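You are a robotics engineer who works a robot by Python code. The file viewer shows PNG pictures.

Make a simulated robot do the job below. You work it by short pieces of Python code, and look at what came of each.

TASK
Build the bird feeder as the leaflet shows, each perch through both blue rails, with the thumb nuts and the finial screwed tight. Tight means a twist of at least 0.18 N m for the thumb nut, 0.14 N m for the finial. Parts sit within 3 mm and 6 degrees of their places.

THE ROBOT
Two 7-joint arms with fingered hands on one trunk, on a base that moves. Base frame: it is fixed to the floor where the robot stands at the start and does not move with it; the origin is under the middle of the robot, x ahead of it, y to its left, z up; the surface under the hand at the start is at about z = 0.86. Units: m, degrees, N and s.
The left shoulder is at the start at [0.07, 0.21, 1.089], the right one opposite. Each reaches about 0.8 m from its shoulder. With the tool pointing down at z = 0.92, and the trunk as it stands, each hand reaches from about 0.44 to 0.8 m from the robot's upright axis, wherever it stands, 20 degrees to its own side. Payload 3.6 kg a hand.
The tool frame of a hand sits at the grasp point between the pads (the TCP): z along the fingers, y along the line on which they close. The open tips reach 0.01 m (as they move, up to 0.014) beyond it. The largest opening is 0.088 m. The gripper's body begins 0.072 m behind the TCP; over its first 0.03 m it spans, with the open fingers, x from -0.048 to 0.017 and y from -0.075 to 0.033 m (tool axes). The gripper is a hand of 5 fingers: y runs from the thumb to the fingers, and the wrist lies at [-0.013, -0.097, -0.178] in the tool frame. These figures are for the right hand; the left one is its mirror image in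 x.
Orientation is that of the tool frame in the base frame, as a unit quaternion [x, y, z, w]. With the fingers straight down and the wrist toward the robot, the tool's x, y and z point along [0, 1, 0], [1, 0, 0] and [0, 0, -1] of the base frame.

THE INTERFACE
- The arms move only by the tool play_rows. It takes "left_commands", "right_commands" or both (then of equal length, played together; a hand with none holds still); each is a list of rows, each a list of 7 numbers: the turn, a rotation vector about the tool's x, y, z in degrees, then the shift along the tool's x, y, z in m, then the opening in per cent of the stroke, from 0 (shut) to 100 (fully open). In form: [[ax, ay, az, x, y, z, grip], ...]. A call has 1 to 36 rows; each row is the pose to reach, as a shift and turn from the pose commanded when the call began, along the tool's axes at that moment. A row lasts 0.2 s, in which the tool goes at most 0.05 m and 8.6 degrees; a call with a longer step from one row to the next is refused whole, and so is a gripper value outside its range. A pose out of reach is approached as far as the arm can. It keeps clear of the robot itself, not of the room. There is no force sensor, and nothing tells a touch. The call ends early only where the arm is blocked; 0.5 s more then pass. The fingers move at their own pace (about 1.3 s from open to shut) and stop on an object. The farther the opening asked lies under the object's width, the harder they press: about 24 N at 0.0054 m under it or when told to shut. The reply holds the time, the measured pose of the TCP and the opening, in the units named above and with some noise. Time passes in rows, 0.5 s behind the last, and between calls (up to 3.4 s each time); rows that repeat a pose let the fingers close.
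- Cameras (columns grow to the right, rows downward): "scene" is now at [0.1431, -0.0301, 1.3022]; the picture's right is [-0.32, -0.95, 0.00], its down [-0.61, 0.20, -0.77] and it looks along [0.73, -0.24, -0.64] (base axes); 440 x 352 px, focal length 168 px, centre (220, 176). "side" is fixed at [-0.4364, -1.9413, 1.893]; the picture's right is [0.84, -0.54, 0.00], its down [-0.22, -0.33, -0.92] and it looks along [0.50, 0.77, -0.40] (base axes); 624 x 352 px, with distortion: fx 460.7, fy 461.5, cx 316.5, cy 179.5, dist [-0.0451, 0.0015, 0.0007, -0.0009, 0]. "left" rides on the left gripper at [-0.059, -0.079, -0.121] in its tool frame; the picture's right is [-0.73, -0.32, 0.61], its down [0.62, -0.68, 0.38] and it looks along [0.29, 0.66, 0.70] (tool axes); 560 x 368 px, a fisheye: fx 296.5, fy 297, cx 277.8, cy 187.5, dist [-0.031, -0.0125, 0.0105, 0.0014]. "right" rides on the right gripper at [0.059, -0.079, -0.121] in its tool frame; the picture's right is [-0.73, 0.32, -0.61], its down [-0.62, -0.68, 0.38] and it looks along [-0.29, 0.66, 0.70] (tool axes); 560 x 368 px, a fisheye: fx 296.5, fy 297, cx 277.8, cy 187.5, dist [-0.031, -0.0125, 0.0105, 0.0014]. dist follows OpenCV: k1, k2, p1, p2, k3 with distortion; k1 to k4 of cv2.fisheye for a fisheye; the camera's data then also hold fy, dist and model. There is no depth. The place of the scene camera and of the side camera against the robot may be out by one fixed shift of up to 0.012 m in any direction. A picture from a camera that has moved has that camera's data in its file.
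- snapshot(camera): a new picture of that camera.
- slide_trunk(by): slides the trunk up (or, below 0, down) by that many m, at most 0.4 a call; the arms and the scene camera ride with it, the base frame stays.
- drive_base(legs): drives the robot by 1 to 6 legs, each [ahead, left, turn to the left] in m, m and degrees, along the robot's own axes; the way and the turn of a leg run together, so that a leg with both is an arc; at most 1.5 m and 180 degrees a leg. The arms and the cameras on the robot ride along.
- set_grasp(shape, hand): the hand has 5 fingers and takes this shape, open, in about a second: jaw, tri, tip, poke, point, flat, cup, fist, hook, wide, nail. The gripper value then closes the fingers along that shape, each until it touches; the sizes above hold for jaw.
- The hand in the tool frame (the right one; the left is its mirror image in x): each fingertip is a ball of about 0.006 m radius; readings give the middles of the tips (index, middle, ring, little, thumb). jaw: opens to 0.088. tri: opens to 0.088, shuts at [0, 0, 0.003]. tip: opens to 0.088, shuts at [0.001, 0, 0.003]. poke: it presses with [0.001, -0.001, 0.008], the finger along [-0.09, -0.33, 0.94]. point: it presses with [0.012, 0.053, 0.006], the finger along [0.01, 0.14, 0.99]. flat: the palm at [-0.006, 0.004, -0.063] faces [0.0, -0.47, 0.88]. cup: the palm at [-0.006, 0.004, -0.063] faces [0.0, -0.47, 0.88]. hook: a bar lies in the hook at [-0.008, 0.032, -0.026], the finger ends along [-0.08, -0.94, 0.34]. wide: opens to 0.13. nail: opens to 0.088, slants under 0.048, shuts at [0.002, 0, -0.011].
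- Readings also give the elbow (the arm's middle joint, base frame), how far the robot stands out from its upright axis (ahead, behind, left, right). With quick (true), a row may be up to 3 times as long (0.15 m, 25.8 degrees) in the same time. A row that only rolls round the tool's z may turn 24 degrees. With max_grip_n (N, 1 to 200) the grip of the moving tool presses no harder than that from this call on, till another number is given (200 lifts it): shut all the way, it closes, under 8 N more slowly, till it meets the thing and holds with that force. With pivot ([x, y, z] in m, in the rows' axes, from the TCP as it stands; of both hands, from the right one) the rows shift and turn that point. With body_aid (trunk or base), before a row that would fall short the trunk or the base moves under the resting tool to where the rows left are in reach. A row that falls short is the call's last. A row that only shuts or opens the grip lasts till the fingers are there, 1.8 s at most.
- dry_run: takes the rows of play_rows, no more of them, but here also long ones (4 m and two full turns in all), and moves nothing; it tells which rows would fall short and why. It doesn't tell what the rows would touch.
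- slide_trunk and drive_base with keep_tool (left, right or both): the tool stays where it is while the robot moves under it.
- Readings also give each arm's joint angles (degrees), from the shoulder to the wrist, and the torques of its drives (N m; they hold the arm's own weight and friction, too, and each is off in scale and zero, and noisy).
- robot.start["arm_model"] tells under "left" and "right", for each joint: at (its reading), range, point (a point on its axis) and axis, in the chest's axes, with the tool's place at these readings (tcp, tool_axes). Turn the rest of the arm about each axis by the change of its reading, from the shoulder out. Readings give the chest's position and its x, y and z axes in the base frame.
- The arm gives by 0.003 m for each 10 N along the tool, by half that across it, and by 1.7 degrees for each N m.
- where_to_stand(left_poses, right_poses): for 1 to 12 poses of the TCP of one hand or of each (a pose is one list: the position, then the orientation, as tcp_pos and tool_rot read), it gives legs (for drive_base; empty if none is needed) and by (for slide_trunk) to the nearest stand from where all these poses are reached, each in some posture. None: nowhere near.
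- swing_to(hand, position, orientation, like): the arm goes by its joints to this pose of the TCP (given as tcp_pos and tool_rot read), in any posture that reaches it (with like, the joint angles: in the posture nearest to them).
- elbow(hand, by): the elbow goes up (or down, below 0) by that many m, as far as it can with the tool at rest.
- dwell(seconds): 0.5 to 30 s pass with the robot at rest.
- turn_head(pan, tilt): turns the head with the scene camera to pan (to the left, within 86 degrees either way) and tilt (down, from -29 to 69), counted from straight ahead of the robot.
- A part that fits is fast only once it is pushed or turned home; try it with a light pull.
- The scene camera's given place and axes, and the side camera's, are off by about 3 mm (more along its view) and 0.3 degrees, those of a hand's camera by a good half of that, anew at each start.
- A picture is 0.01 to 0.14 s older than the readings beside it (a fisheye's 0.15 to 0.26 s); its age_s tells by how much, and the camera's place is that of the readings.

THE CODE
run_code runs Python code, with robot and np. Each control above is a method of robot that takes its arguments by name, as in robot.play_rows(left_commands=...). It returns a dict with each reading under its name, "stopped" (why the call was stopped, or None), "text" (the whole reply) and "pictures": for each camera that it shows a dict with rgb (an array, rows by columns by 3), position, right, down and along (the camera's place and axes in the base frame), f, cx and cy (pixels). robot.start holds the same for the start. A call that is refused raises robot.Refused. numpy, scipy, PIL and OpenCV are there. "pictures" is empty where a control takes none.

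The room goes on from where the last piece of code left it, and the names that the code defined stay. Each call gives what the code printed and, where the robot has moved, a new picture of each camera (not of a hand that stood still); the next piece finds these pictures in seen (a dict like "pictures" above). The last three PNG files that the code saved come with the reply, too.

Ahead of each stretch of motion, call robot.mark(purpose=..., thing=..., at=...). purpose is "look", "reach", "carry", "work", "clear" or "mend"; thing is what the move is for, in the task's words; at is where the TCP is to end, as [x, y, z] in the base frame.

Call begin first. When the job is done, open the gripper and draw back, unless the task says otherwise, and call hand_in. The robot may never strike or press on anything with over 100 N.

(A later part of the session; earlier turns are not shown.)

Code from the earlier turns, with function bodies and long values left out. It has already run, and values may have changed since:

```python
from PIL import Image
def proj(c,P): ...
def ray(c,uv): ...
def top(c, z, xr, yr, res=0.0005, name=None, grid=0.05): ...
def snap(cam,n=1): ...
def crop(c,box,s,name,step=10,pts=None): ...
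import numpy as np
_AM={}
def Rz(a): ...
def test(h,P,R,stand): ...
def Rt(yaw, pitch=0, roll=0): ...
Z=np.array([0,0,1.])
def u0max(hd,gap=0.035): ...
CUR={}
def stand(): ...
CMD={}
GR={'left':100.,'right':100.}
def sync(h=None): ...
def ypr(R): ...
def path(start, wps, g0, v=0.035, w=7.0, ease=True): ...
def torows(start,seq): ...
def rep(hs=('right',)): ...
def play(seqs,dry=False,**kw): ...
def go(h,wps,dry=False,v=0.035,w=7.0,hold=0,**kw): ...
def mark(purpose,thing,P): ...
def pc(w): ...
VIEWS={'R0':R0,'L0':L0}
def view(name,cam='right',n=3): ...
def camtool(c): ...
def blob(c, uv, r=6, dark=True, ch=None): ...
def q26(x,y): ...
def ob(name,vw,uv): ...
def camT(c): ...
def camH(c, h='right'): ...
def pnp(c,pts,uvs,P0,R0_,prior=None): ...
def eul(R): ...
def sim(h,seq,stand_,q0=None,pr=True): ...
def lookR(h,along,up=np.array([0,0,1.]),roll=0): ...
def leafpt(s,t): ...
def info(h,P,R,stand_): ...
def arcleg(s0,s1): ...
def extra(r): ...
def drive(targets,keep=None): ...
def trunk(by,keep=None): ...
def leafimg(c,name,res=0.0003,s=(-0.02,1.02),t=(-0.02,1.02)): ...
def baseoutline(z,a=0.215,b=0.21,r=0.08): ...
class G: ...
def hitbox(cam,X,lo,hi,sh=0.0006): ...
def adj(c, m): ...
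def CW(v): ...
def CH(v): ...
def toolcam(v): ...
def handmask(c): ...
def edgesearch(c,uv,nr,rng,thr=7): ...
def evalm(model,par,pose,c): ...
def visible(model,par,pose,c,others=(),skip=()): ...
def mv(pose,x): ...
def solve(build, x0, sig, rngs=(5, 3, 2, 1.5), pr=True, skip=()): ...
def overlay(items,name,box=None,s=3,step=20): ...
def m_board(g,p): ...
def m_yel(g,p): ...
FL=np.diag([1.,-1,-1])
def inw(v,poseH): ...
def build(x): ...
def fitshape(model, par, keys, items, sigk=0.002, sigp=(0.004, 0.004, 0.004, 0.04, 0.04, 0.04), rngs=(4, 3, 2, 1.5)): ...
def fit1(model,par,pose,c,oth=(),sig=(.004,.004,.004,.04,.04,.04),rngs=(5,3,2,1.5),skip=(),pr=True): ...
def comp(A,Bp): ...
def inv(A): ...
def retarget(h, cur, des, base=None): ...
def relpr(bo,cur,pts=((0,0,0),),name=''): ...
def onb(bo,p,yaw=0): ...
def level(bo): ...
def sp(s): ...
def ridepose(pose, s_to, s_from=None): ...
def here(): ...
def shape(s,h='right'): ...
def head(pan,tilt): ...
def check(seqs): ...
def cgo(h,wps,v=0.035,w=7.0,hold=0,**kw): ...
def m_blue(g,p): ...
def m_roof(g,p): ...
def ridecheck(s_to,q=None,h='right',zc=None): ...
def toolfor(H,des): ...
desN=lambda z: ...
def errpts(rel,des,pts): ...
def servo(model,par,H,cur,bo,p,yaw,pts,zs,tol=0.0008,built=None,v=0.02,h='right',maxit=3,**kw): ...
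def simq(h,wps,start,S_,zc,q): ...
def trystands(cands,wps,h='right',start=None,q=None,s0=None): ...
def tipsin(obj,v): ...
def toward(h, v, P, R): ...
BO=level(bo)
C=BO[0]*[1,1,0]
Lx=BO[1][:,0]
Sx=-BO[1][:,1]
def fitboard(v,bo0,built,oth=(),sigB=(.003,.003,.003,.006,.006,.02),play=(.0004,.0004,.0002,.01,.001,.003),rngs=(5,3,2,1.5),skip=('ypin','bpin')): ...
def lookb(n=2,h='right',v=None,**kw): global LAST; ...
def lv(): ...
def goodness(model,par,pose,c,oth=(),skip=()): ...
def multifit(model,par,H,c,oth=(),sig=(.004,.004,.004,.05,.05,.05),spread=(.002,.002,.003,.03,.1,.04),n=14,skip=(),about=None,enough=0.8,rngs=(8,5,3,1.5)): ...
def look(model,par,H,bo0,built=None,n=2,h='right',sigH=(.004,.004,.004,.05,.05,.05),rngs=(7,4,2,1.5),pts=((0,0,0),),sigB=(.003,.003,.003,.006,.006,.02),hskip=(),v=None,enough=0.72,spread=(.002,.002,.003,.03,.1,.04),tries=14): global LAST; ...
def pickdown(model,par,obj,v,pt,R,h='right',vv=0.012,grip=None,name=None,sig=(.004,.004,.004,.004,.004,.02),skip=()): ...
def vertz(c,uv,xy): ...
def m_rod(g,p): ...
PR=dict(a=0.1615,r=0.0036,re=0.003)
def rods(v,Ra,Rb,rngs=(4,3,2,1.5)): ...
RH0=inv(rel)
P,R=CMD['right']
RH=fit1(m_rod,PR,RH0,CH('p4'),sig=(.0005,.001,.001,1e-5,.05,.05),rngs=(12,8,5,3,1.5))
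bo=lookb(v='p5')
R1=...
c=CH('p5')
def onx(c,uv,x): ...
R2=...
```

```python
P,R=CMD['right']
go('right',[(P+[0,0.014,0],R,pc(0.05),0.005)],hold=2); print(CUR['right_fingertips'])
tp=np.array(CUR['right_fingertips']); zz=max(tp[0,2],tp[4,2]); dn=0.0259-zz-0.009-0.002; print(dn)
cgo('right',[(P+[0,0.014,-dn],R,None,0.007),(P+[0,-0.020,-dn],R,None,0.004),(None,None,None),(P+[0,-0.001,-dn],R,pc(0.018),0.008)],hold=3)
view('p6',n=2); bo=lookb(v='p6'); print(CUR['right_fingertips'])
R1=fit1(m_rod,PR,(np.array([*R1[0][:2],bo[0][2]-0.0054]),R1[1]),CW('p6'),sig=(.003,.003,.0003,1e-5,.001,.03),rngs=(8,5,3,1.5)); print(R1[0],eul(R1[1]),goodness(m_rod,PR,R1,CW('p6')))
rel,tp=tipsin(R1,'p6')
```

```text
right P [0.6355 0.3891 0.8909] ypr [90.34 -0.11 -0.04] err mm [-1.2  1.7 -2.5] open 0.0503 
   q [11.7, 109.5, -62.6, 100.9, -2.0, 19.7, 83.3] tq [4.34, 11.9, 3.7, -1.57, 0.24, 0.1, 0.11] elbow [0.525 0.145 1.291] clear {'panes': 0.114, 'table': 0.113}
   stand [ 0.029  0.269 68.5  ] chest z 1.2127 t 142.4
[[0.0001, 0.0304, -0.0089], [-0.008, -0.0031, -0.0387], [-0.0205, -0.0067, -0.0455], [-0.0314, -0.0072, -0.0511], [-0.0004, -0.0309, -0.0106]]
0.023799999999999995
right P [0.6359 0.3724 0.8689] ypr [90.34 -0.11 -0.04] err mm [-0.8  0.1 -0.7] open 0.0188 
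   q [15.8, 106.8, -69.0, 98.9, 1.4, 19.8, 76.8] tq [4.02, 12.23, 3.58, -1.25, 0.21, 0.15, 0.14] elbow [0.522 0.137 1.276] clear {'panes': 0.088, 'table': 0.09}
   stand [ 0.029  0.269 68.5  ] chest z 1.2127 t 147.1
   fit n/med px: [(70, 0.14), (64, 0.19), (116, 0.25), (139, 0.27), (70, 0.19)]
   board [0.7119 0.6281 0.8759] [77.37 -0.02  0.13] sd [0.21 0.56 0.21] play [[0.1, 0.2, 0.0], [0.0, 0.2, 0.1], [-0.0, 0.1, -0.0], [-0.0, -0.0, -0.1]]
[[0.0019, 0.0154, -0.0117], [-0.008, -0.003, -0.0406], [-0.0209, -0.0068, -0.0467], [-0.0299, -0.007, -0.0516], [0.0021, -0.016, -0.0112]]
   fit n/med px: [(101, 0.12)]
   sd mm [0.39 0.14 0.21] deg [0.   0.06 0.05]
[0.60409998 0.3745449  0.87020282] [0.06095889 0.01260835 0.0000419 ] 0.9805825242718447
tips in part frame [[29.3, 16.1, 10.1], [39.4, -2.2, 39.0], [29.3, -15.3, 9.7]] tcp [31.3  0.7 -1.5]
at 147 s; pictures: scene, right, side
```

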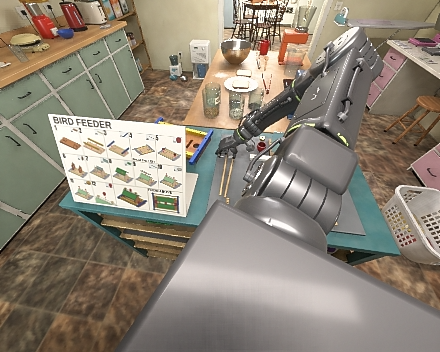

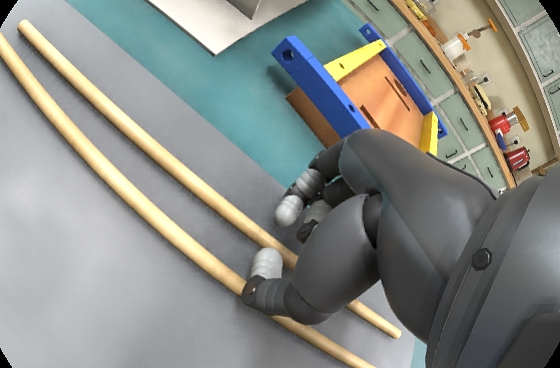

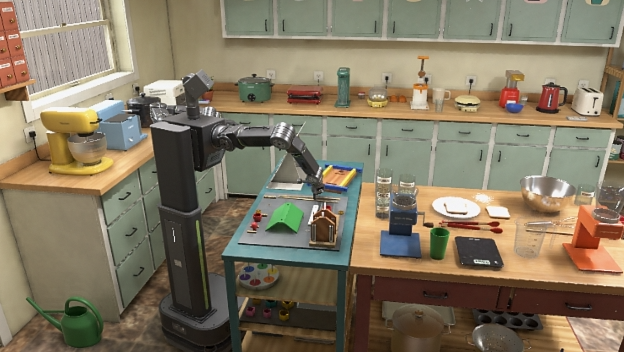

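```python
R2=fit1(m_rod,PR,(np.array([*R2[0][:2],bo[0][2]-0.0054]),R2[1]),CW('p6'),sig=(.001,.003,.0003,1e-5,.001,.03),rngs=(8,5,3,1.5)); print(R2[0],eul(R2[1])); tipsin(R2,'p6')
P,R=CMD['right']
cgo('right',[(P-0.006*Z,R,None,0.003)],hold=2)
view('p7',n=2); bo=lookb(v='p7'); print(CUR['right_fingertips'])
R1=fit1(m_rod,PR,(np.array([*R1[0][:2],bo[0][2]-0.0054]),R1[1]),CW('p7'),sig=(.003,.003,.0003,1e-5,.001,.03),rngs=(8,5,3,1.5)); rel,tp=tipsin(R1,'p7')
crop(VIEWS['p7'],(200,170,360,340),5,'a.png',20);
```

```text
fit n/med px: [(102, 0.19)]
   sd mm [1.   0.15 0.29] deg [0.   0.06 0.04]
[0.5980094  0.34680272 0.87061995] [-3.34963861  0.01060851 -0.00060405]
tips in part frame [[32.8, 45.9, 9.7], [43.9, 28.2, 38.6], [34.6, 14.5, 9.2]] tcp [35.6 30.6 -2. ]
right P [0.6343 0.373  0.8671] ypr [90.19 -0.21 -0.08] err mm [-2.4  0.7  3.5] open 0.0188 
   q [15.1, 106.3, -68.6, 98.6, 1.0, 19.4, 77.1] tq [0.76, 9.7, 1.31, -0.46, -0.13, -0.02, 0.14] elbow [0.526 0.141 1.274] clear {'panes': 0.087, 'table': 0.087}
   stand [ 0.029  0.269 68.5  ] chest z 1.2126 t 148.0
   fit n/med px: [(71, 0.15), (57, 0.15), (112, 0.22), (137, 0.34), (70, 0.13)]
   board [0.7104 0.6273 0.8756] [77.49  0.19  0.05] sd [0.22 0.56 0.21] play [[0.1, 0.0, 0.1], [-0.0, 0.2, 0.1], [-0.2, 0.1, -0.0], [-0.1, -0.0, -0.1]]
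[[0.0019, 0.0154, -0.0117], [-0.008, -0.003, -0.0406], [-0.0209, -0.0068, -0.0467], [-0.0299, -0.007, -0.0516], [0.0006, -0.0151, -0.0124]]
   fit n/med px: [(99, 0.1)]
   sd mm [0.41 0.14 0.21] deg [0.   0.06 0.05]
tips in part frame [[28.8, 15.8, 8.4], [38.7, -2.4, 37.4], [30.2, -14.7, 9.3]] tcp [30.8  0.3 -3.2]
at 148 s; pictures: scene, side, a.png
```

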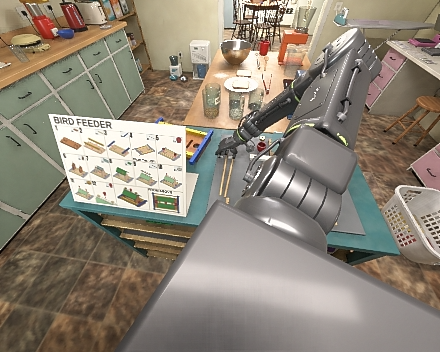

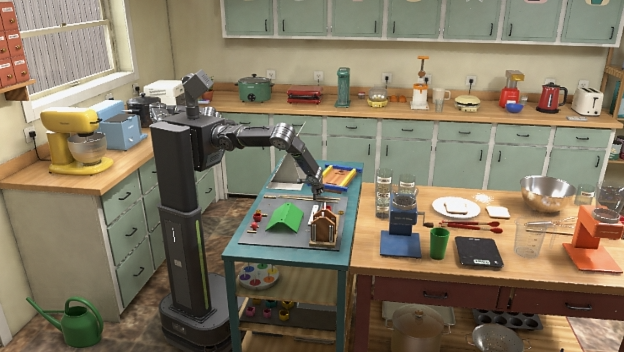

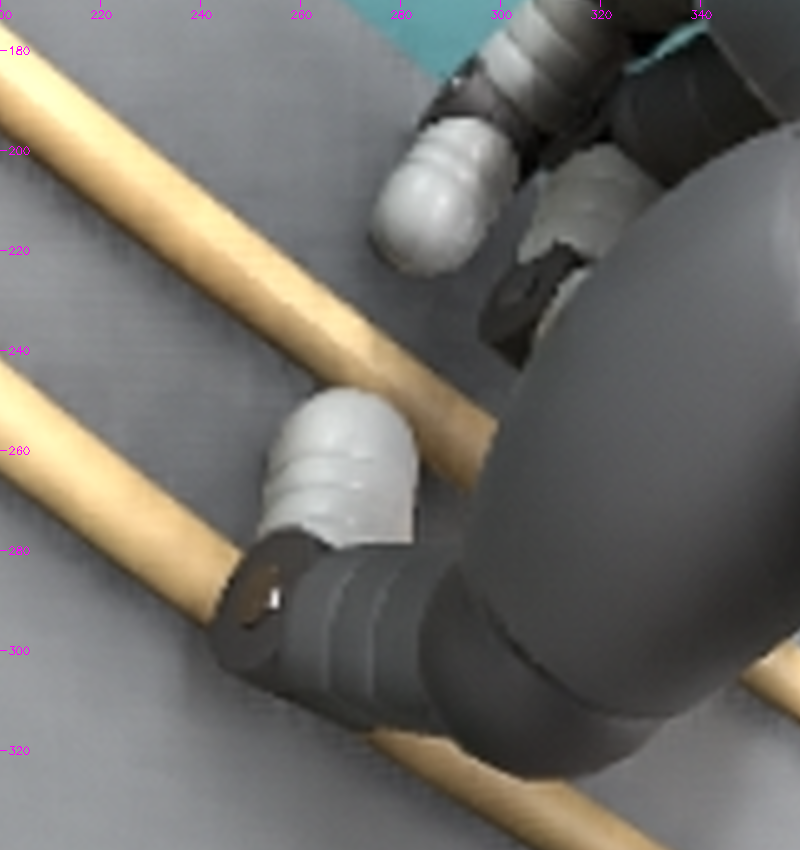

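```python
P,R=CMD['right']; P0=P+0.006*Z   # TCP 2.5 mm above the mat here
cgo('right',[(P0+0.012*Z,R,None,0.009),(P0+[0,0.031,0.024],R,100,0.007)],hold=2); print(CUR['right_fingertips'])
view('p8',n=1); bo=lookb(v='p8')
R1=fit1(m_rod,PR,(np.array([*R1[0][:2],bo[0][2]-0.0054]),R1[1]),CW('p8'),sig=(.003,.003,.0003,1e-5,.001,.03),rngs=(8,5,3,1.5),pr=False); rel,tp=tipsin(R1,'p8')
P,R=CMD['right']; d=np.array([0,-0.0135-tp[4,1],0.0068-tp[4,2]]); print(d)
assert abs(d[1])<0.006 and -0.02<d[2]<-0.005
cgo('right',[(P+d*[0,1,0.4],R,None,0.006),(P+d,R,None,0.005),(P+d+[0,-0.034,0],R,None,0.004),(None,None,None),(P0+[0,0,0.012],R,pc(0.018),0.003)],hold=5)
view('p9',n=2); bo=lookb(v='p9'); print(CUR['right_fingertips'])
R1=fit1(m_rod,PR,(np.array([*R1[0][:2],bo[0][2]-0.0054]),R1[1]),CW('p9'),sig=(.003,.003,.0003,1e-5,.001,.03),rngs=(8,5,3,1.5)); rel,tp=tipsin(R1,'p9')
top(CW('p9'),bo[0][2]-0.0054,(0.40,0.80),(0.26,0.42),0.0005,'b.png',0.02);
```

```text
right P [0.6357 0.4041 0.8927] ypr [90.44  0.    0.  ] err mm [-1.   0.7 -0.9] open 0.0822 
   q [6.4, 108.9, -56.5, 100.7, -3.1, 18.5, 85.9] tq [4.68, 12.08, 3.67, -1.43, 0.2, 0.03, 0.13] elbow [0.529 0.154 1.288] clear {'table': 0.113}
   stand [ 0.029  0.269 68.5  ] chest z 1.2134 t 150.1
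[[0.0, 0.0487, 0.0024], [-0.008, -0.003, -0.0406], [-0.0209, -0.0068, -0.0467], [-0.0299, -0.007, -0.0516], [0.0005, -0.0503, 0.0011]]
   fit n/med px: [(59, 0.17), (32, 0.16), (112, 0.13), (130, 0.2), (46, 0.29)]
   board [0.7131 0.6285 0.8775] [77.34 -0.13  0.1 ] sd [0.22 0.65 0.34] play [[-0.0, 0.2, -0.0], [-0.0, 0.3, 0.0], [0.1, 0.1, 0.1], [0.2, -0.1, -0.1]]
tips in part frame [[32.5, 80.1, 18.1], [40.9, 28.4, 61.0], [32.6, -18.9, 19.3]] tcp [32.8 31.4 20.4]
[ 0.          0.00542905 -0.01250149]
right P [0.6352 0.3735 0.8819] ypr [90.44  0.    0.  ] err mm [-1.5  1.2  0.3] open 0.029 
   q [14.5, 108.7, -67.5, 100.2, 2.2, 20.1, 77.2] tq [2.82, 12.0, 3.76, -1.47, 0.18, 0.19, 0.11] elbow [0.522 0.14  1.285] clear {'panes': 0.098, 'table': 0.102}
   stand [ 0.029  0.269 68.5  ] chest z 1.2134 t 154.7
   fit n/med px: [(67, 0.16), (57, 0.16), (116, 0.25), (140, 0.22), (68, 0.17)]
   board [0.7132 0.6267 0.8757] [77.32 -0.02  0.01] sd [0.21 0.57 0.24] play [[0.0, 0.1, 0.0], [-0.0, 0.1, 0.1], [-0.0, 0.2, 0.1], [-0.1, -0.1, -0.1]]
[[0.0017, 0.0149, -0.0099], [-0.0069, -0.0028, -0.0405], [-0.021, -0.0062, -0.0453], [-0.0315, -0.0071, -0.0517], [0.0008, -0.0281, -0.0093]]
   fit n/med px: [(110, 0.09)]
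   sd mm [0.38 0.12 0.2 ] deg [0.   0.06 0.04]
tips in part frame [[28.7, 16.3, 19.9], [37.3, -1.3, 50.5], [29.8, -26.7, 19.4]] tcp [30.4  1.4 10. ]
at 155 s; pictures: scene, right, side, b.png
```

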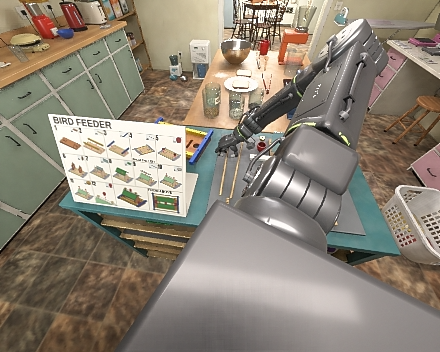

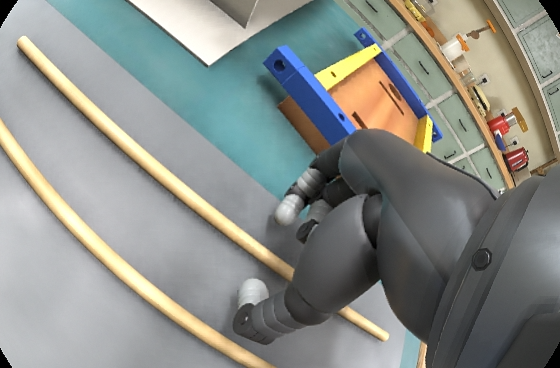

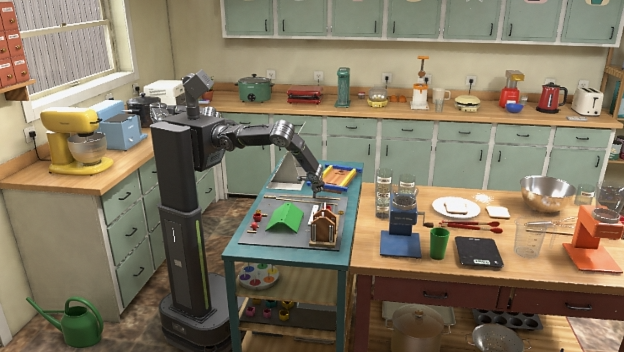

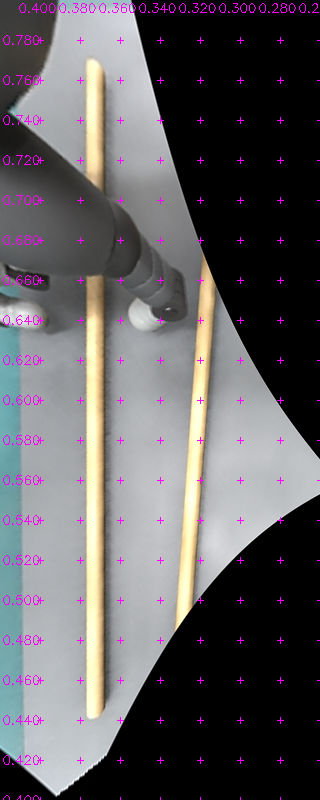

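```python
P,R=CMD['right']
cgo('right',[(P+[0,-0.0005,-0.006],R,pc(0.022),0.003)],hold=3); print(CUR['right_fingertips'])
tp=np.array(CUR['right_fingertips'])
if abs(tp[0,1]+tp[4,1])<0.005:
    cgo('right',[(P+[0,-0.0005,-0.0185],R,None,0.004)],hold=2)
    view('p10',n=2); bo=lookb(v='p10'); print(CUR['right_fingertips'])
    R1=fit1(m_rod,PR,(np.array([*R1[0][:2],bo[0][2]-0.0054]),R1[1]),CW('p10'),sig=(.003,.003,.0003,1e-5,.001,.03),rngs=(8,5,3,1.5)); rel,tp=tipsin(R1,'p10')
```

```text
right P [0.6356 0.3743 0.8742] ypr [90.44  0.    0.  ] err mm [-1.   2.5 -1.4] open 0.022 
   q [14.7, 107.7, -68.0, 99.4, 2.3, 20.0, 76.5] tq [3.75, 12.51, 3.72, -1.26, 0.22, 0.12, 0.14] elbow [0.523 0.139 1.283] clear {'panes': 0.093, 'table': 0.095}
   stand [ 0.029  0.269 68.5  ] chest z 1.2134 t 156.8
[[0.0016, 0.0171, -0.0107], [-0.0069, -0.0028, -0.0405], [-0.021, -0.0062, -0.0453], [-0.0315, -0.0071, -0.0517], [0.0026, -0.018, -0.0111]]
right P [0.6349 0.373  0.8654] ypr [90.44  0.04 -0.11] err mm [-1.8  1.2  2.3] open 0.0227 
   q [15.3, 106.0, -69.1, 98.2, 2.8, 19.7, 75.1] tq [2.06, 11.44, 2.15, -1.07, -0.11, -0.01, 0.08] elbow [0.527 0.135 1.272] clear {'panes': 0.085, 'table': 0.085}
   stand [ 0.029  0.269 68.5  ] chest z 1.2135 t 158.6
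   fit n/med px: [(67, 0.12), (59, 0.19), (116, 0.25), (137, 0.47), (70, 0.2)]
   board [0.7124 0.627  0.8764] [77.35 -0.02  0.08] sd [0.21 0.56 0.2 ] play [[0.1, 0.0, 0.1], [0.0, 0.2, 0.1], [-0.1, 0.0, -0.1], [-0.1, -0.0, -0.1]]
[[0.0025, 0.0167, -0.0113], [-0.0069, -0.0028, -0.0405], [-0.021, -0.0062, -0.0453], [-0.0315, -0.0071, -0.0517], [0.0026, -0.018, -0.0111]]
   fit n/med px: [(99, 0.13)]
   sd mm [0.49 0.19 0.27] deg [0.   0.06 0.05]
tips in part frame [[28.1, 17.0, 4.5], [37.6, -2.4, 33.7], [28.1, -17.7, 4.3]] tcp [30.7  0.4 -6.8]
at 159 s; pictures: scene, right, side
```

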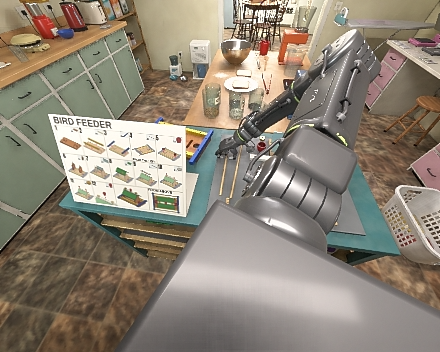

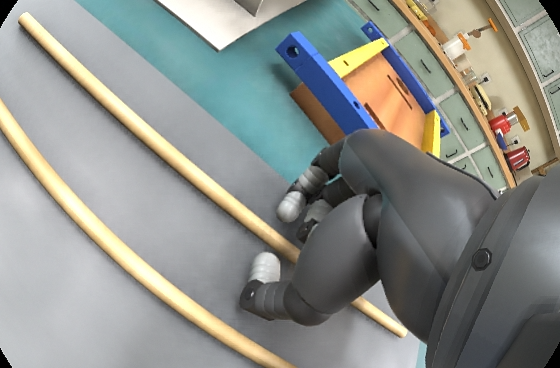

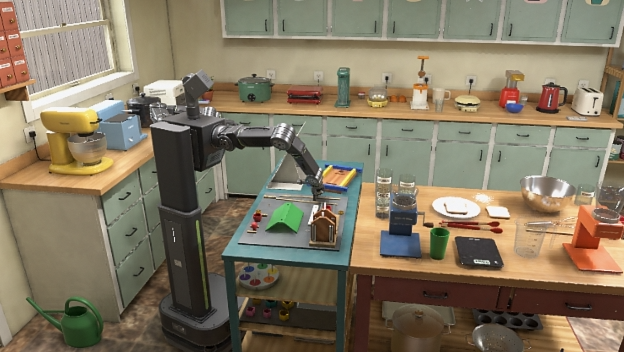

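```python
go('right',[(None,None,0)],max_grip_n=5); print(CUR['right_fingertips'])
view('p11',n=2)
P,R=CMD['right']
mark('carry','perch',C+0.103*-Sx+0.3*Lx+0.895*Z)
cgo('right',[(P+0.028*Z,R,0,0.008)],hold=2)
view('p12',n=2); print(CUR['right_fingertips'])
Image.fromarray(np.hstack([crop(VIEWS[v],(220,170,340,320),5,None,0) for v in ['p11','p12']])).save('a.png')
```

```text
right P [0.6349 0.3729 0.8652] ypr [90.23  0.04 -0.11] err mm [-1.8  1.1  2.1] open 0.011 
   q [15.2, 106.0, -69.0, 98.2, 2.7, 19.6, 75.2] tq [2.23, 10.96, 2.89, -1.26, -0.09, -0.02, 0.14] elbow [0.527 0.135 1.272] clear {'panes': 0.084, 'table': 0.084}
   stand [ 0.029  0.269 68.5  ] chest z 1.2121 t 159.5
[[0.0025, 0.0088, -0.011], [-0.0069, -0.0028, -0.0405], [-0.021, -0.0062, -0.0453], [-0.0315, -0.0071, -0.0517], [0.0026, -0.013, -0.0106]]
right P [0.6374 0.3732 0.8896] ypr [90.34  0.    0.  ] err mm [ 0.7  1.4 -1.5] open 0.0044 
   q [16.6, 109.3, -68.6, 100.5, -0.5, 20.5, 79.8] tq [3.0, 12.67, 3.77, -1.3, 0.22, 0.17, 0.13] elbow [0.521 0.135 1.292] clear {'panes': 0.103, 'table': 0.109}
   stand [ 0.029  0.269 68.5  ] chest z 1.2151 t 161.3
[[0.0029, 0.006, -0.0106], [-0.0073, -0.0018, -0.0486], [-0.0215, -0.0047, -0.053], [-0.031, -0.0057, -0.0569], [0.0025, -0.0099, -0.0115]]
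at 161 s; pictures: scene, right, side, a.png
```

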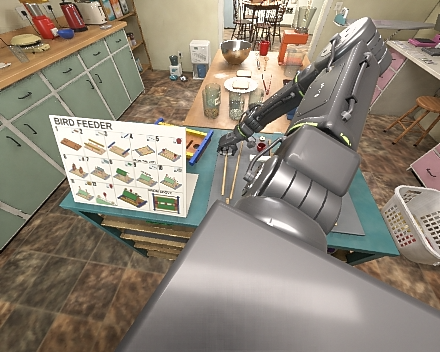

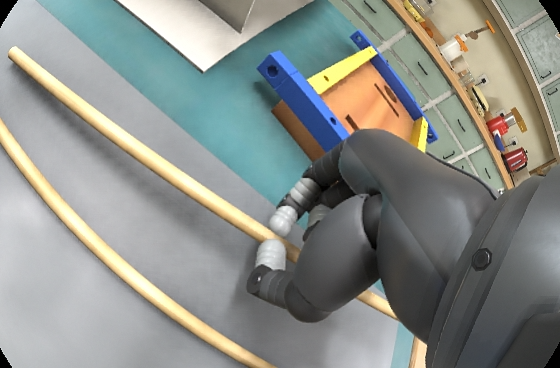

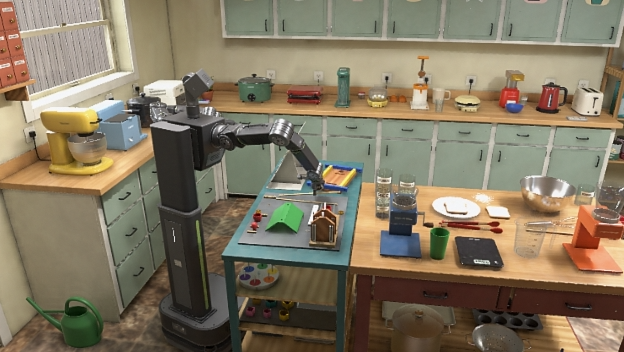

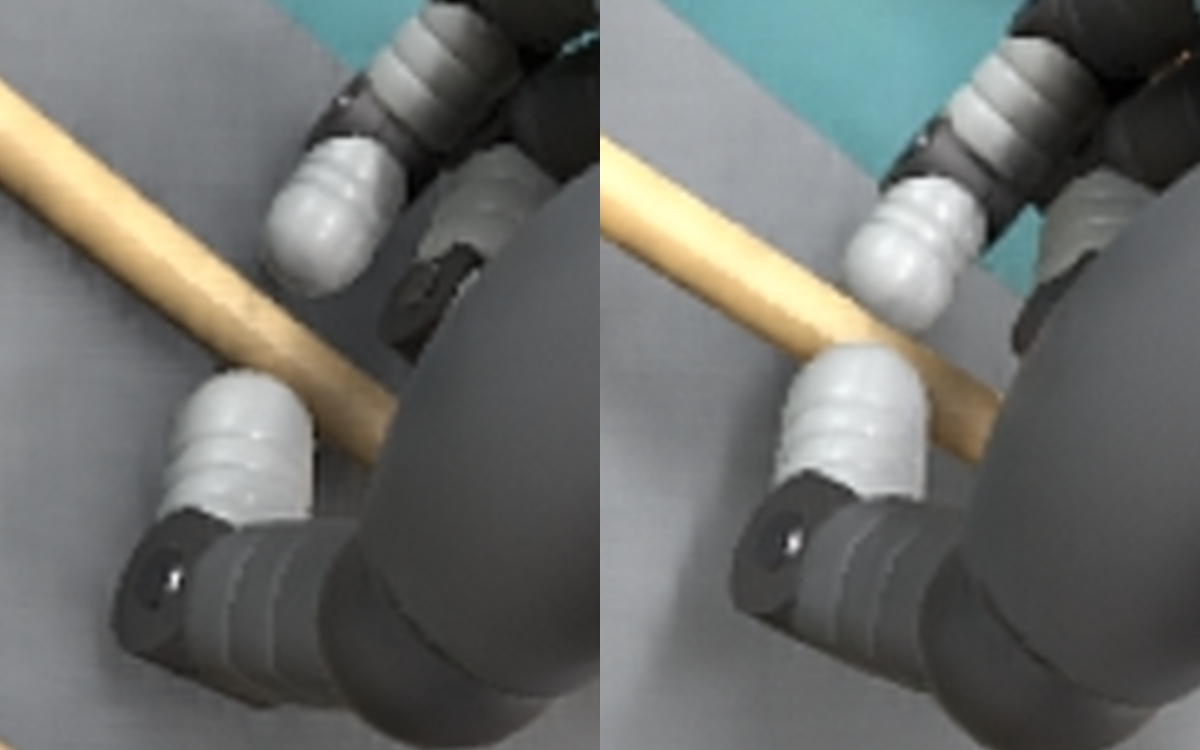

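```python
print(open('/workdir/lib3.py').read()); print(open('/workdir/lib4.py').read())
view('p13','right',3); crop(VIEWS['p13'],(0,0,560,368),2,'a.png',40)
s_=snap('side',3); crop(s_,(200,60,460,260),4,'b.png',20)
s2=snap('scene',3); crop(s2,(0,0,440,352),2.4,'c.png',40)
```

```text
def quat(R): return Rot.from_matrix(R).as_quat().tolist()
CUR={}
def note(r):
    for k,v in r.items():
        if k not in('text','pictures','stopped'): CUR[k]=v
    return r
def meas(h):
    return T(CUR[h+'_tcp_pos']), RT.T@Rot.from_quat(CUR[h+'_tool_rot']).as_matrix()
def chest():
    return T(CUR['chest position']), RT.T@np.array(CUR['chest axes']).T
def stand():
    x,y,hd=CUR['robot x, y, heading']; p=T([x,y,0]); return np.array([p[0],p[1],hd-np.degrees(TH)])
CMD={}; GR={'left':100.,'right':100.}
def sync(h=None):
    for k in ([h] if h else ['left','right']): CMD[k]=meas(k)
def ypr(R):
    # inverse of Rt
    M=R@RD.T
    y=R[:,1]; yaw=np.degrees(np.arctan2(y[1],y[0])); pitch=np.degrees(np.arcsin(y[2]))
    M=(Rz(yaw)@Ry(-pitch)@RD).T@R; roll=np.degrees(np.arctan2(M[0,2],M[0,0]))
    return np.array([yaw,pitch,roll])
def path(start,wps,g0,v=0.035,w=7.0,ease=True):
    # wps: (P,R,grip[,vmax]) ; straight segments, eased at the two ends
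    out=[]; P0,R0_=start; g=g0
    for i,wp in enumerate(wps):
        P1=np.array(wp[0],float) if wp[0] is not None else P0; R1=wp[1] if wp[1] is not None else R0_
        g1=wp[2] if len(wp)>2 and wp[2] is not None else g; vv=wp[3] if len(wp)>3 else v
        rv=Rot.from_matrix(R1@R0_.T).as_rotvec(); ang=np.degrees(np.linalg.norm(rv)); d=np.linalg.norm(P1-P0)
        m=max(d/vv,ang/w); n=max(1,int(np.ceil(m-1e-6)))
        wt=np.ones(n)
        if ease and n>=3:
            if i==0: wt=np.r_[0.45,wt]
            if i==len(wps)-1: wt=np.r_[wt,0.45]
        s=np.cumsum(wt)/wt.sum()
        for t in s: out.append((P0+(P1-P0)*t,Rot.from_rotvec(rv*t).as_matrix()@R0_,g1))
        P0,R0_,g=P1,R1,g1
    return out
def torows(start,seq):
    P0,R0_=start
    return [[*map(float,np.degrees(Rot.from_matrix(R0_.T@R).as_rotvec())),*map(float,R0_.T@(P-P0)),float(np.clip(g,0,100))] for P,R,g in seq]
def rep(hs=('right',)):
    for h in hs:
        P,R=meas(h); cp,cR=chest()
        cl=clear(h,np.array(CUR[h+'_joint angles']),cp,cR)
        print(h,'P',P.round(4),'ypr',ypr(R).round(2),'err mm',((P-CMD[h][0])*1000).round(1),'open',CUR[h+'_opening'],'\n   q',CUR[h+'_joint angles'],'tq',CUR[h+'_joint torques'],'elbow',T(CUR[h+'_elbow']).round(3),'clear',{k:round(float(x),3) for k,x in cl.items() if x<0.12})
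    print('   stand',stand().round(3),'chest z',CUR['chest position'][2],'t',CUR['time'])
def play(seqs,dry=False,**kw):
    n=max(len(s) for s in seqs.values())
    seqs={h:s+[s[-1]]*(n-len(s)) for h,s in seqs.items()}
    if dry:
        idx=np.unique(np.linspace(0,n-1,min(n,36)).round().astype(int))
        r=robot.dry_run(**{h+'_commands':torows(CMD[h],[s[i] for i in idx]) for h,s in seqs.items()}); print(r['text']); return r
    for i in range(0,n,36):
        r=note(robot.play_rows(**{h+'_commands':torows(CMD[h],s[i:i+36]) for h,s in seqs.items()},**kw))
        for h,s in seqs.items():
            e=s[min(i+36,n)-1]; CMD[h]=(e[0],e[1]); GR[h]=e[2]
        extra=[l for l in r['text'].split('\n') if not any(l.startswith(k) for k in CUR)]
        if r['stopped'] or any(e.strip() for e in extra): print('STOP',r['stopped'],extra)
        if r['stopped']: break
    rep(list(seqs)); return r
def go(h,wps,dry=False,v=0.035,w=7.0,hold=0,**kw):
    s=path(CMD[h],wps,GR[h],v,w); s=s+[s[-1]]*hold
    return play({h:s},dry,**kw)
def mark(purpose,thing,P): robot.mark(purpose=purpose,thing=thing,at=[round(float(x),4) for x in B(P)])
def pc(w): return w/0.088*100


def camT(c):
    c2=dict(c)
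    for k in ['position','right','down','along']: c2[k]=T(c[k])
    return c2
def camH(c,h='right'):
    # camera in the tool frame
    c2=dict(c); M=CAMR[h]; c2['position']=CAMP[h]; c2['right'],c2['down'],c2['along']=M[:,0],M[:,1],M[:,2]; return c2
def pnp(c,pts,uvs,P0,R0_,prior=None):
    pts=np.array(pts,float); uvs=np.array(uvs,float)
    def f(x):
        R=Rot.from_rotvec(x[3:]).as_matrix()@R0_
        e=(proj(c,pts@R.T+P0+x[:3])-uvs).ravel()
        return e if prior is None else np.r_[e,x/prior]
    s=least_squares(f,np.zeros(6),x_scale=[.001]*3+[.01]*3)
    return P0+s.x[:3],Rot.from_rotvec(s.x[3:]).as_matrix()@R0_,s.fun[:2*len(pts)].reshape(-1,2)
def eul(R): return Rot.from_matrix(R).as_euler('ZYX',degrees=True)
at 161 s; pictures: a.png, b.png, c.png
```

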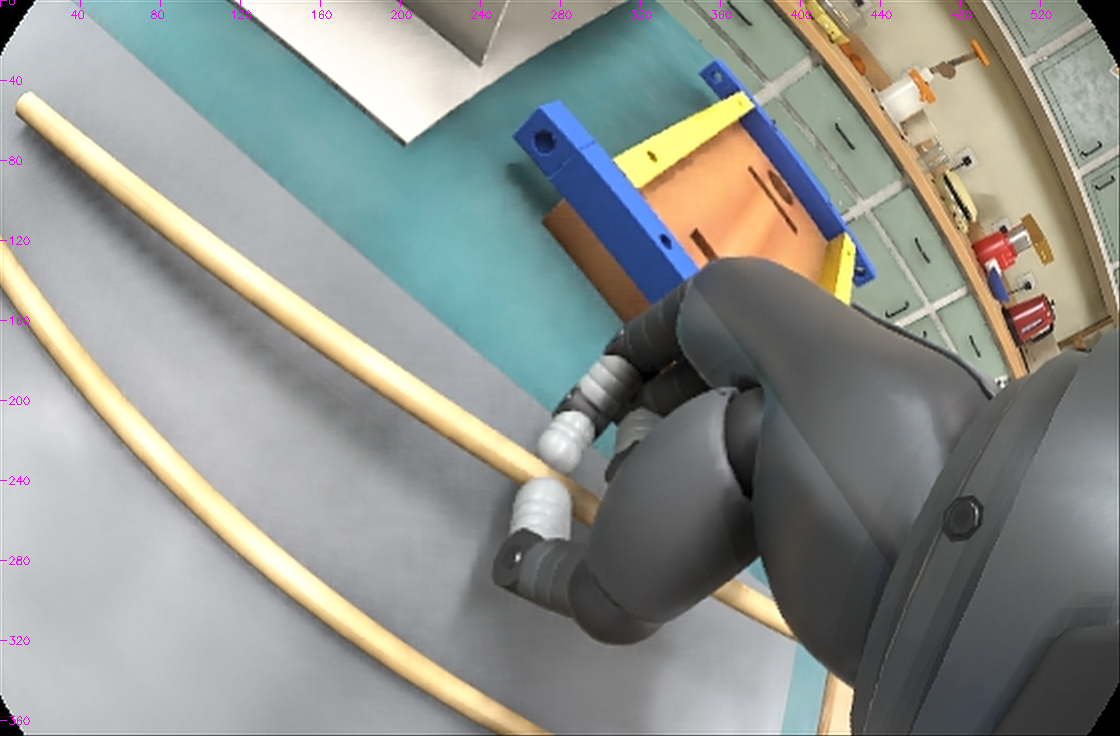

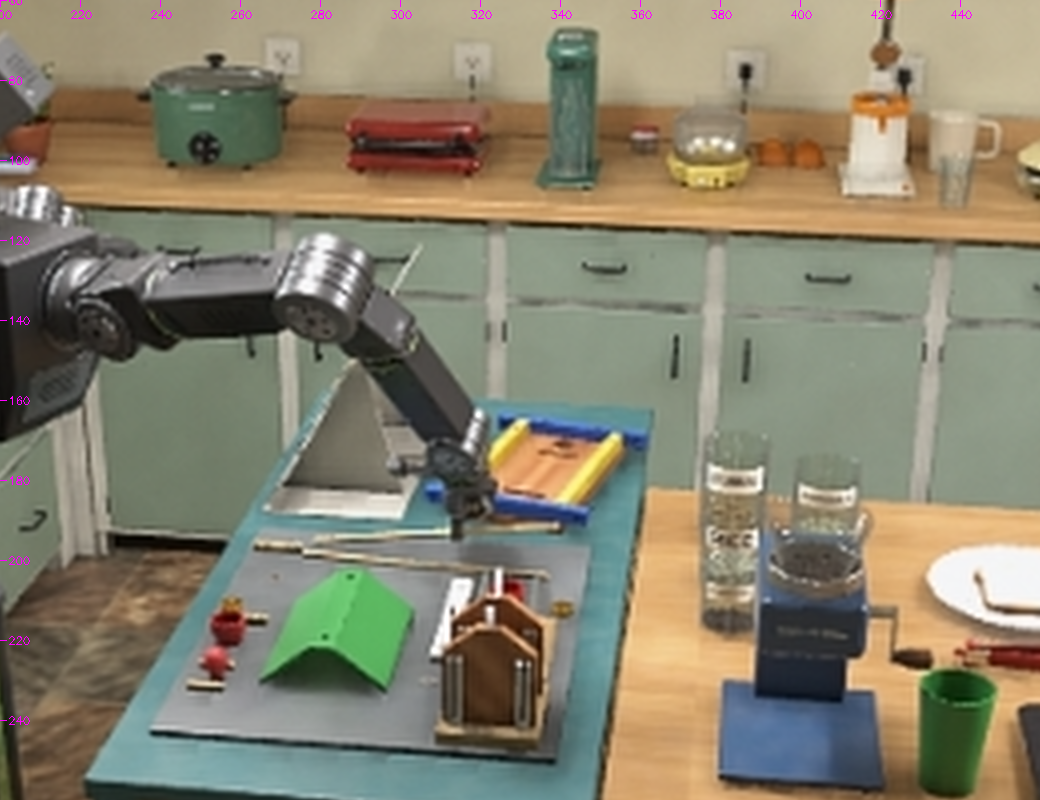

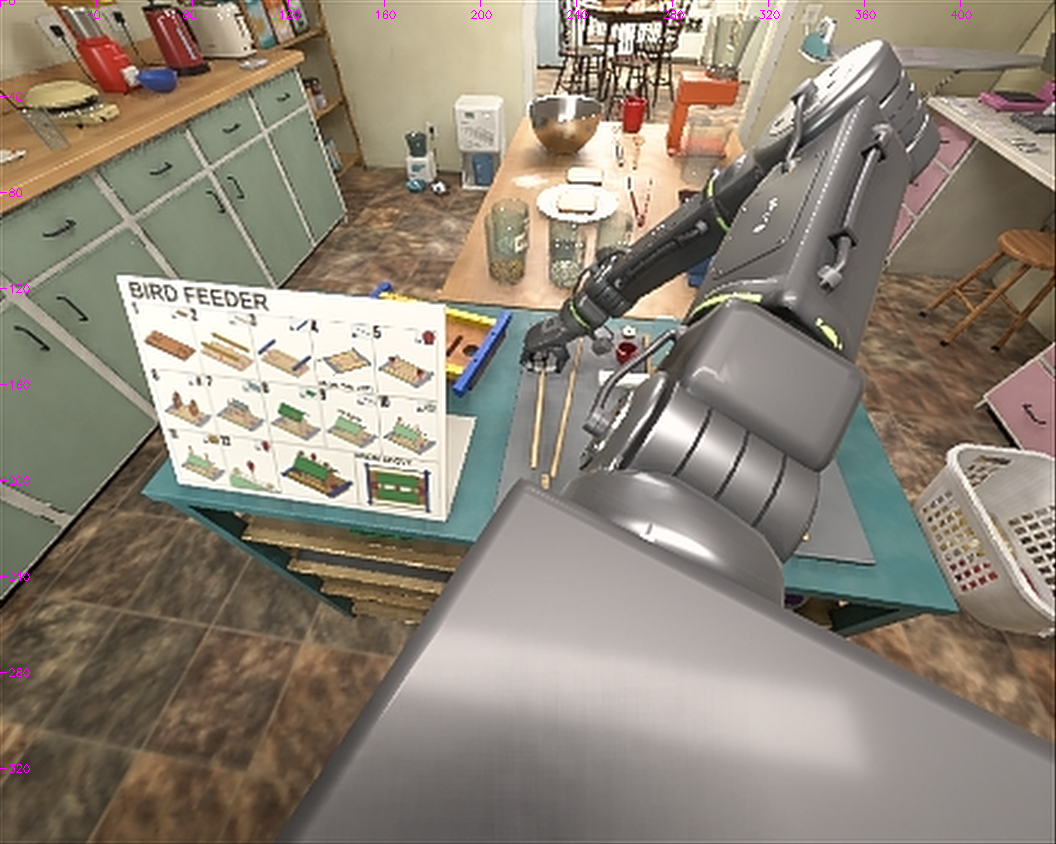

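```python
v='p13'; c=CH(v); print(VIEWS[v]['tips'], PR, R1, R2)
Pc,Rc=toolcam(v); print(Pc,ypr(Rc))
crop(VIEWS[v],(240,190,320,290),10,'a.png',10,pts=proj(c,VIEWS[v]['tips']))
crop(VIEWS[v],(0,35,60,85),14,'b.png',10)
# fit with near end on the mat
d=ray(CW(v),np.array([13.0,51.5])); t=(0.8665+0.004-CW(v)['position'][2])/d[2]; E=CW(v)['position']+t*d; print('end',E, 'tool',Rc.T@(E-Pc))
Et=Rc.T@(E-Pc); p0=np.array([0.002,0,-0.008]); ax=(Et-p0)/np.linalg.norm(Et-p0); print(np.linalg.norm(Et-p0))
def axR(ax):
    y=np.cross([0,0,-1.],ax); y/=np.linalg.norm(y); return np.c_[ax,y,np.cross(ax,y)]
H=(Et-ax*0.162,axR(ax))
H2=fit1(m_rod,PR,H,c,sig=(.002,.002,.002,1e-4,.02,.02))
print(H2[0]*1000,H2[1][:,0]); a_=H2[1][:,0]; print('at x=2',(H2[0]+a_*(0.002-H2[0][0])/a_[0])*1000,'tip',(H2[0]+a_*0.162)*1000)
overlay([(m_rod,PR,H2,c,[])],'c.png',(0,30,420,340),2.6)
```

```text
[[ 0.0029  0.006  -0.0106]
 [-0.0073 -0.0018 -0.0486]
 [-0.0215 -0.0047 -0.053 ]
 [-0.031  -0.0057 -0.0569]
 [ 0.0025 -0.0099 -0.0115]] {'a': 0.162, 'r': 0.0036, 're': 0.003} (array([0.60469772, 0.37348518, 0.87079977]), array([[ 0.99999956, -0.00086878,  0.00034793],
       [ 0.00086878,  0.99999962, -0.00000049],
       [-0.00034792,  0.00000079,  0.99999994]])) (array([0.5980094 , 0.34680272, 0.87061995]), array([[ 0.99829155,  0.05842892,  0.00018545],
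       [-0.05842892,  0.99829157, -0.00000029],
       [-0.00018515, -0.00001054,  0.99999998]]))
[0.63655155 0.37424838 0.88787664] [90.32260671 -0.01441562  0.00338776]
end [0.44288208 0.36727647 0.8705    ] tool [ 0.19370463 -0.00587697  0.01738957]
0.19346791284511028
   fit n/med px: [(82, 0.08)]
   sd mm [1.49 0.69 1.12] deg [0.01 0.56 0.35]
[32.63857134 -2.25923481 -3.12048291] [ 0.99258231 -0.02809718  0.11828314]
at x=2 [ 2.         -1.39194416 -6.77159197] tip [193.43690609  -6.81097747  16.04138502]
at 161 s; pictures: a.png, b.png, c.png
```

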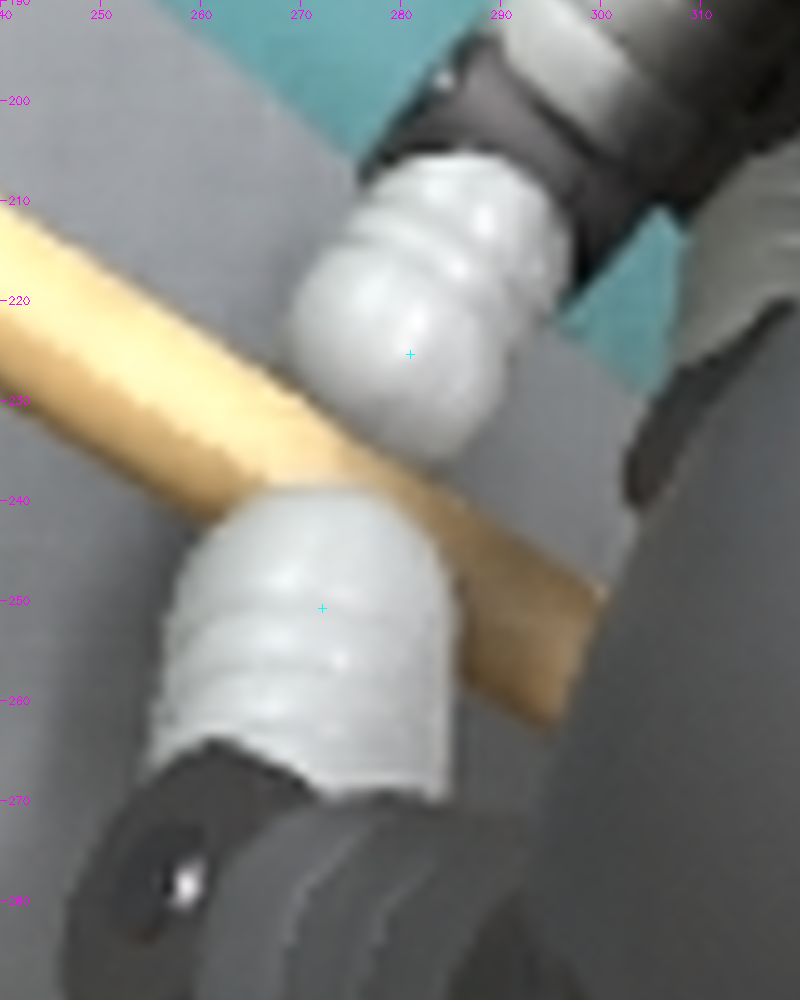

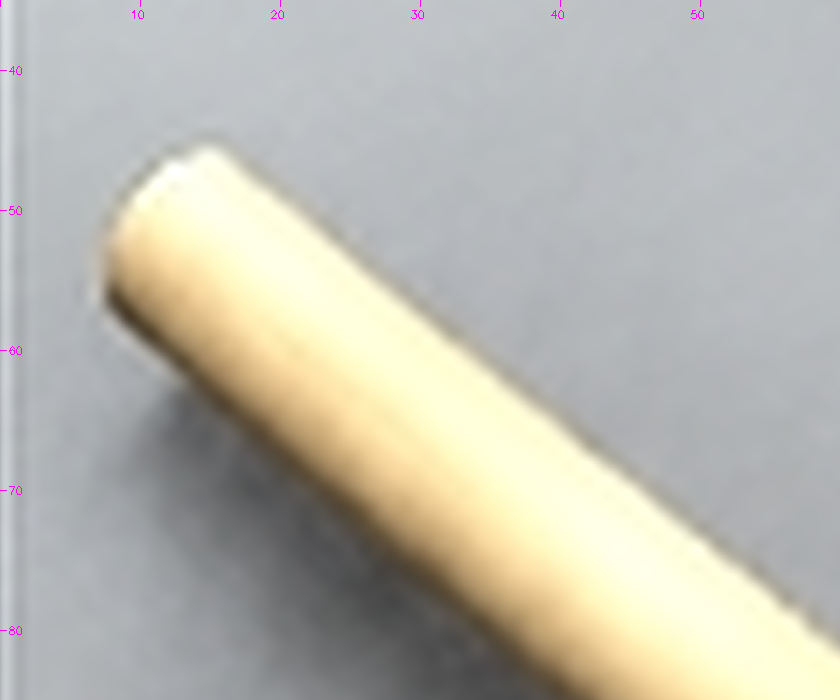

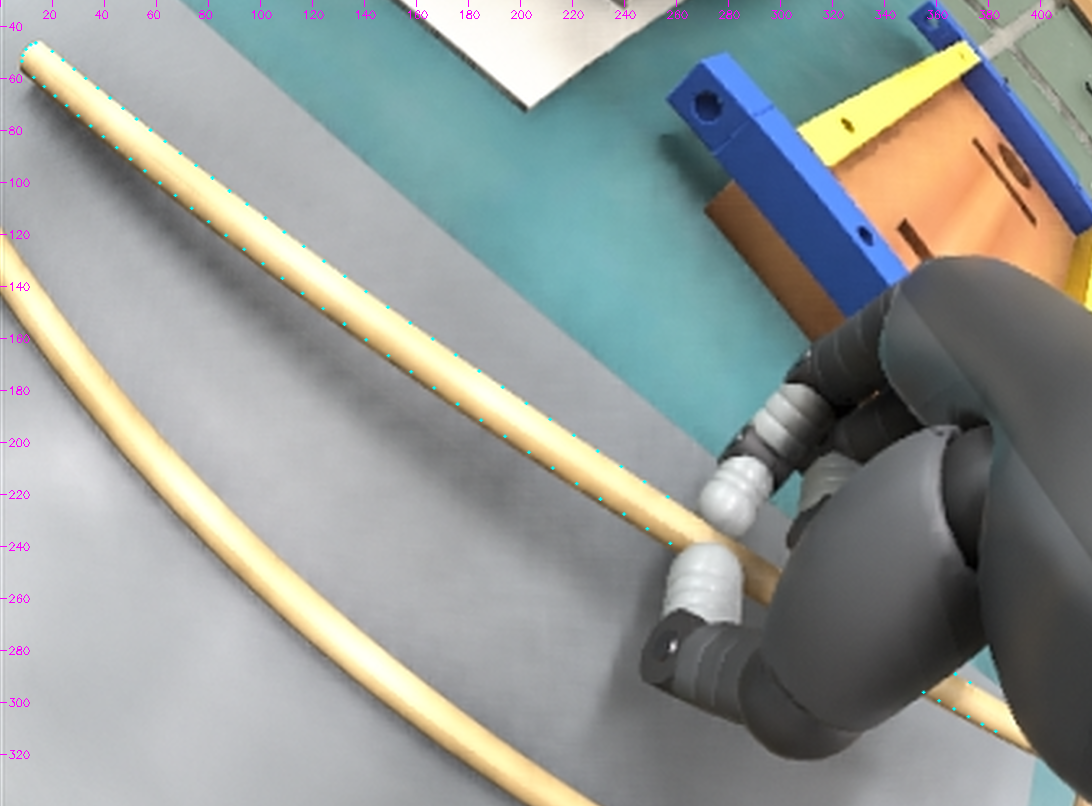

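```python
print(_AM['right']['rng'].tolist()); print((_AM['right']['pt']).round(3))
import time
t0=time.time()
def best(h,P,R,stands,k=3):
    out=[]
    rng=_AM[h]['rng']
    for S_ in stands:
        r=test(h,np.array(P),R,S_)
        if r is None: continue
        qs=np.array(r[2]); mar=np.minimum(qs-rng[:,0],rng[:,1]-qs).min(1); sc_=np.minimum(mar/15,r[1]/0.04); i=np.argmax(sc_)
        out.append((sc_[i],S_,r[0],mar[i],r[1][i],qs[i]))
    out.sort(key=lambda o:-o[0])
    for o in out[:k]: print('   ',np.round(o[1],2),'e%.2f m%.0f c%.0f'%(o[2],o[3],o[4]*100),o[5].round(0).astype(int).tolist())
    return out
ST=[(u0max(hd)-0.005,v0,hd,zc) for hd in(20,45,68,85) for v0 in(0.15,0.35,0.55) for zc in(1.22,1.36)]
for P,yaw in[((0.576,0.487,0.879),-12.65),((0.636,0.73,0.888),-12.65)]:
    for pit in(-15,-35):
        print(P,yaw,pit); best('right',P,Rt(yaw,pit),ST)
print(time.time()-t0)
```

```text
[[-66.0, 170.0], [-23.0, 147.0], [-147.0, 147.0], [2.0, 144.0], [-164.0, 164.0], [-81.0, 81.0], [-172.0, 172.0]]
[[ 0.067 -0.142  0.   ]
 [ 0.067 -0.21   0.   ]
 [ 0.107 -0.29   0.022]
 [ 0.224 -0.462  0.082]
 [ 0.298 -0.407  0.115]
 [ 0.412 -0.252  0.162]
 [ 0.445 -0.252  0.118]]
(0.576, 0.487, 0.879) -12.65 -15
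    [ 0.07  0.15 85.    1.22] e0.40 m1 c-1 [62, 84, -87, 107, 61, -80, 128]
    [ 0.04  0.35 68.    1.22] e0.34 m1 c-1 [118, 96, -146, 122, 51, -78, 118]
    [ 0.04  0.15 68.    1.22] e0.46 m3 c-1 [83, 57, -107, 90, 66, -78, 121]
(0.576, 0.487, 0.879) -12.65 -35
    [ 0.07  0.15 85.    1.36] e0.50 m21 c5 [12, 68, -41, 79, 69, -60, 103]
    [ 0.04  0.15 68.    1.22] e0.50 m20 c5 [95, 57, -125, 80, 97, -61, 101]
    [ 0.04  0.35 68.    1.22] e0.39 m17 c5 [74, 96, -102, 110, 79, -64, 98]
(0.636, 0.73, 0.888) -12.65 -15
    [ 0.07  0.55 85.    1.36] e0.43 m32 c4 [-21, 91, -41, 100, 46, -44, 140]
    [ 0.07  0.55 85.    1.22] e0.36 m26 c3 [31, 112, -78, 118, 61, -53, 126]
    [ 0.04  0.55 68.    1.36] e0.47 m13 c3 [80, 67, -134, 88, 57, -47, 127]
(0.636, 0.73, 0.888) -12.65 -35
    [ 0.07  0.55 85.    1.36] e0.47 m45 c9 [-21, 92, -43, 87, 97, -27, 91]
    [ 0.07  0.55 85.    1.22] e0.41 m32 c8 [11, 115, -68, 105, 109, -33, 85]
    [ 0.04  0.55 68.    1.36] e0.51 m29 c8 [69, 70, -118, 74, 94, -42, 85]
4.902576208114624
at 161 s; pictures: none, as the robot has not moved
```

```python
P0,R0_=CMD['right']
PIN=np.array([0.0027,-0.002,-0.011])
Rg=Rt(77.35)
pin=BO[0]+BO[1]@np.array([-0.142,0.095,0.014]); tcp=pin-Rg@PIN
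tg=toward('right','p13',tcp+[0,0,0.028],Rg); print(tg[0],ypr(tg[1]))
low=P0+[0,0,-0.0238]
wps=[(low,R0_,None,0.008)]
wps2=[(low+[0,0,0.022],R0_,pc(0.02),0.012),(low*0.6+tg[0]*0.4+[0,0,0.032],Rt(85),pc(0.03)),(tg[0],tg[1],pc(0.03))]
print(simq('right',wps+wps2+[(tg[0]-[0,0,0.028],tg[1],None),(tg[0]+[0.04,-0.04,-0.028],Rt(87),None)],CMD['right'],stand(),CUR['chest position'][2],np.array(CUR['right_joint angles'])))
mark('mend','perch (lay it back, it hung off-centre)',low)
s=path(CMD['right'],wps,GR['right']); s+= [s[-1]]+[(low,R0_,pc(0.016))]*4
play({'right':s})
view('p14','right',2); crop(VIEWS['p14'],(0,0,560,368),2,'a.png',40)
```

```text
[0.59101932 0.50823858 0.91093766] [77.37651734 -0.0081841  -0.0225454 ]
(array([-24.02357673, 107.41559858, -24.61725669,  98.33148467,  -8.65625423,  11.19570591,  99.98621529]), 29, 0.024, 'leaf', 0.0002)
right P [0.6364 0.3726 0.8659] ypr [90.34  0.    0.  ] err mm [-0.3  0.7 -1.4] open 0.0168 
   q [17.4, 105.7, -70.5, 98.2, 0.1, 19.6, 77.4] tq [3.06, 12.21, 4.15, -1.51, 0.19, 0.16, 0.11] elbow [0.524 0.139 1.27 ] clear {'panes': 0.086, 'table': 0.086}
   stand [ 0.029  0.269 68.5  ] chest z 1.2151 t 164.2
at 164 s; pictures: scene, right, side, a.png
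```

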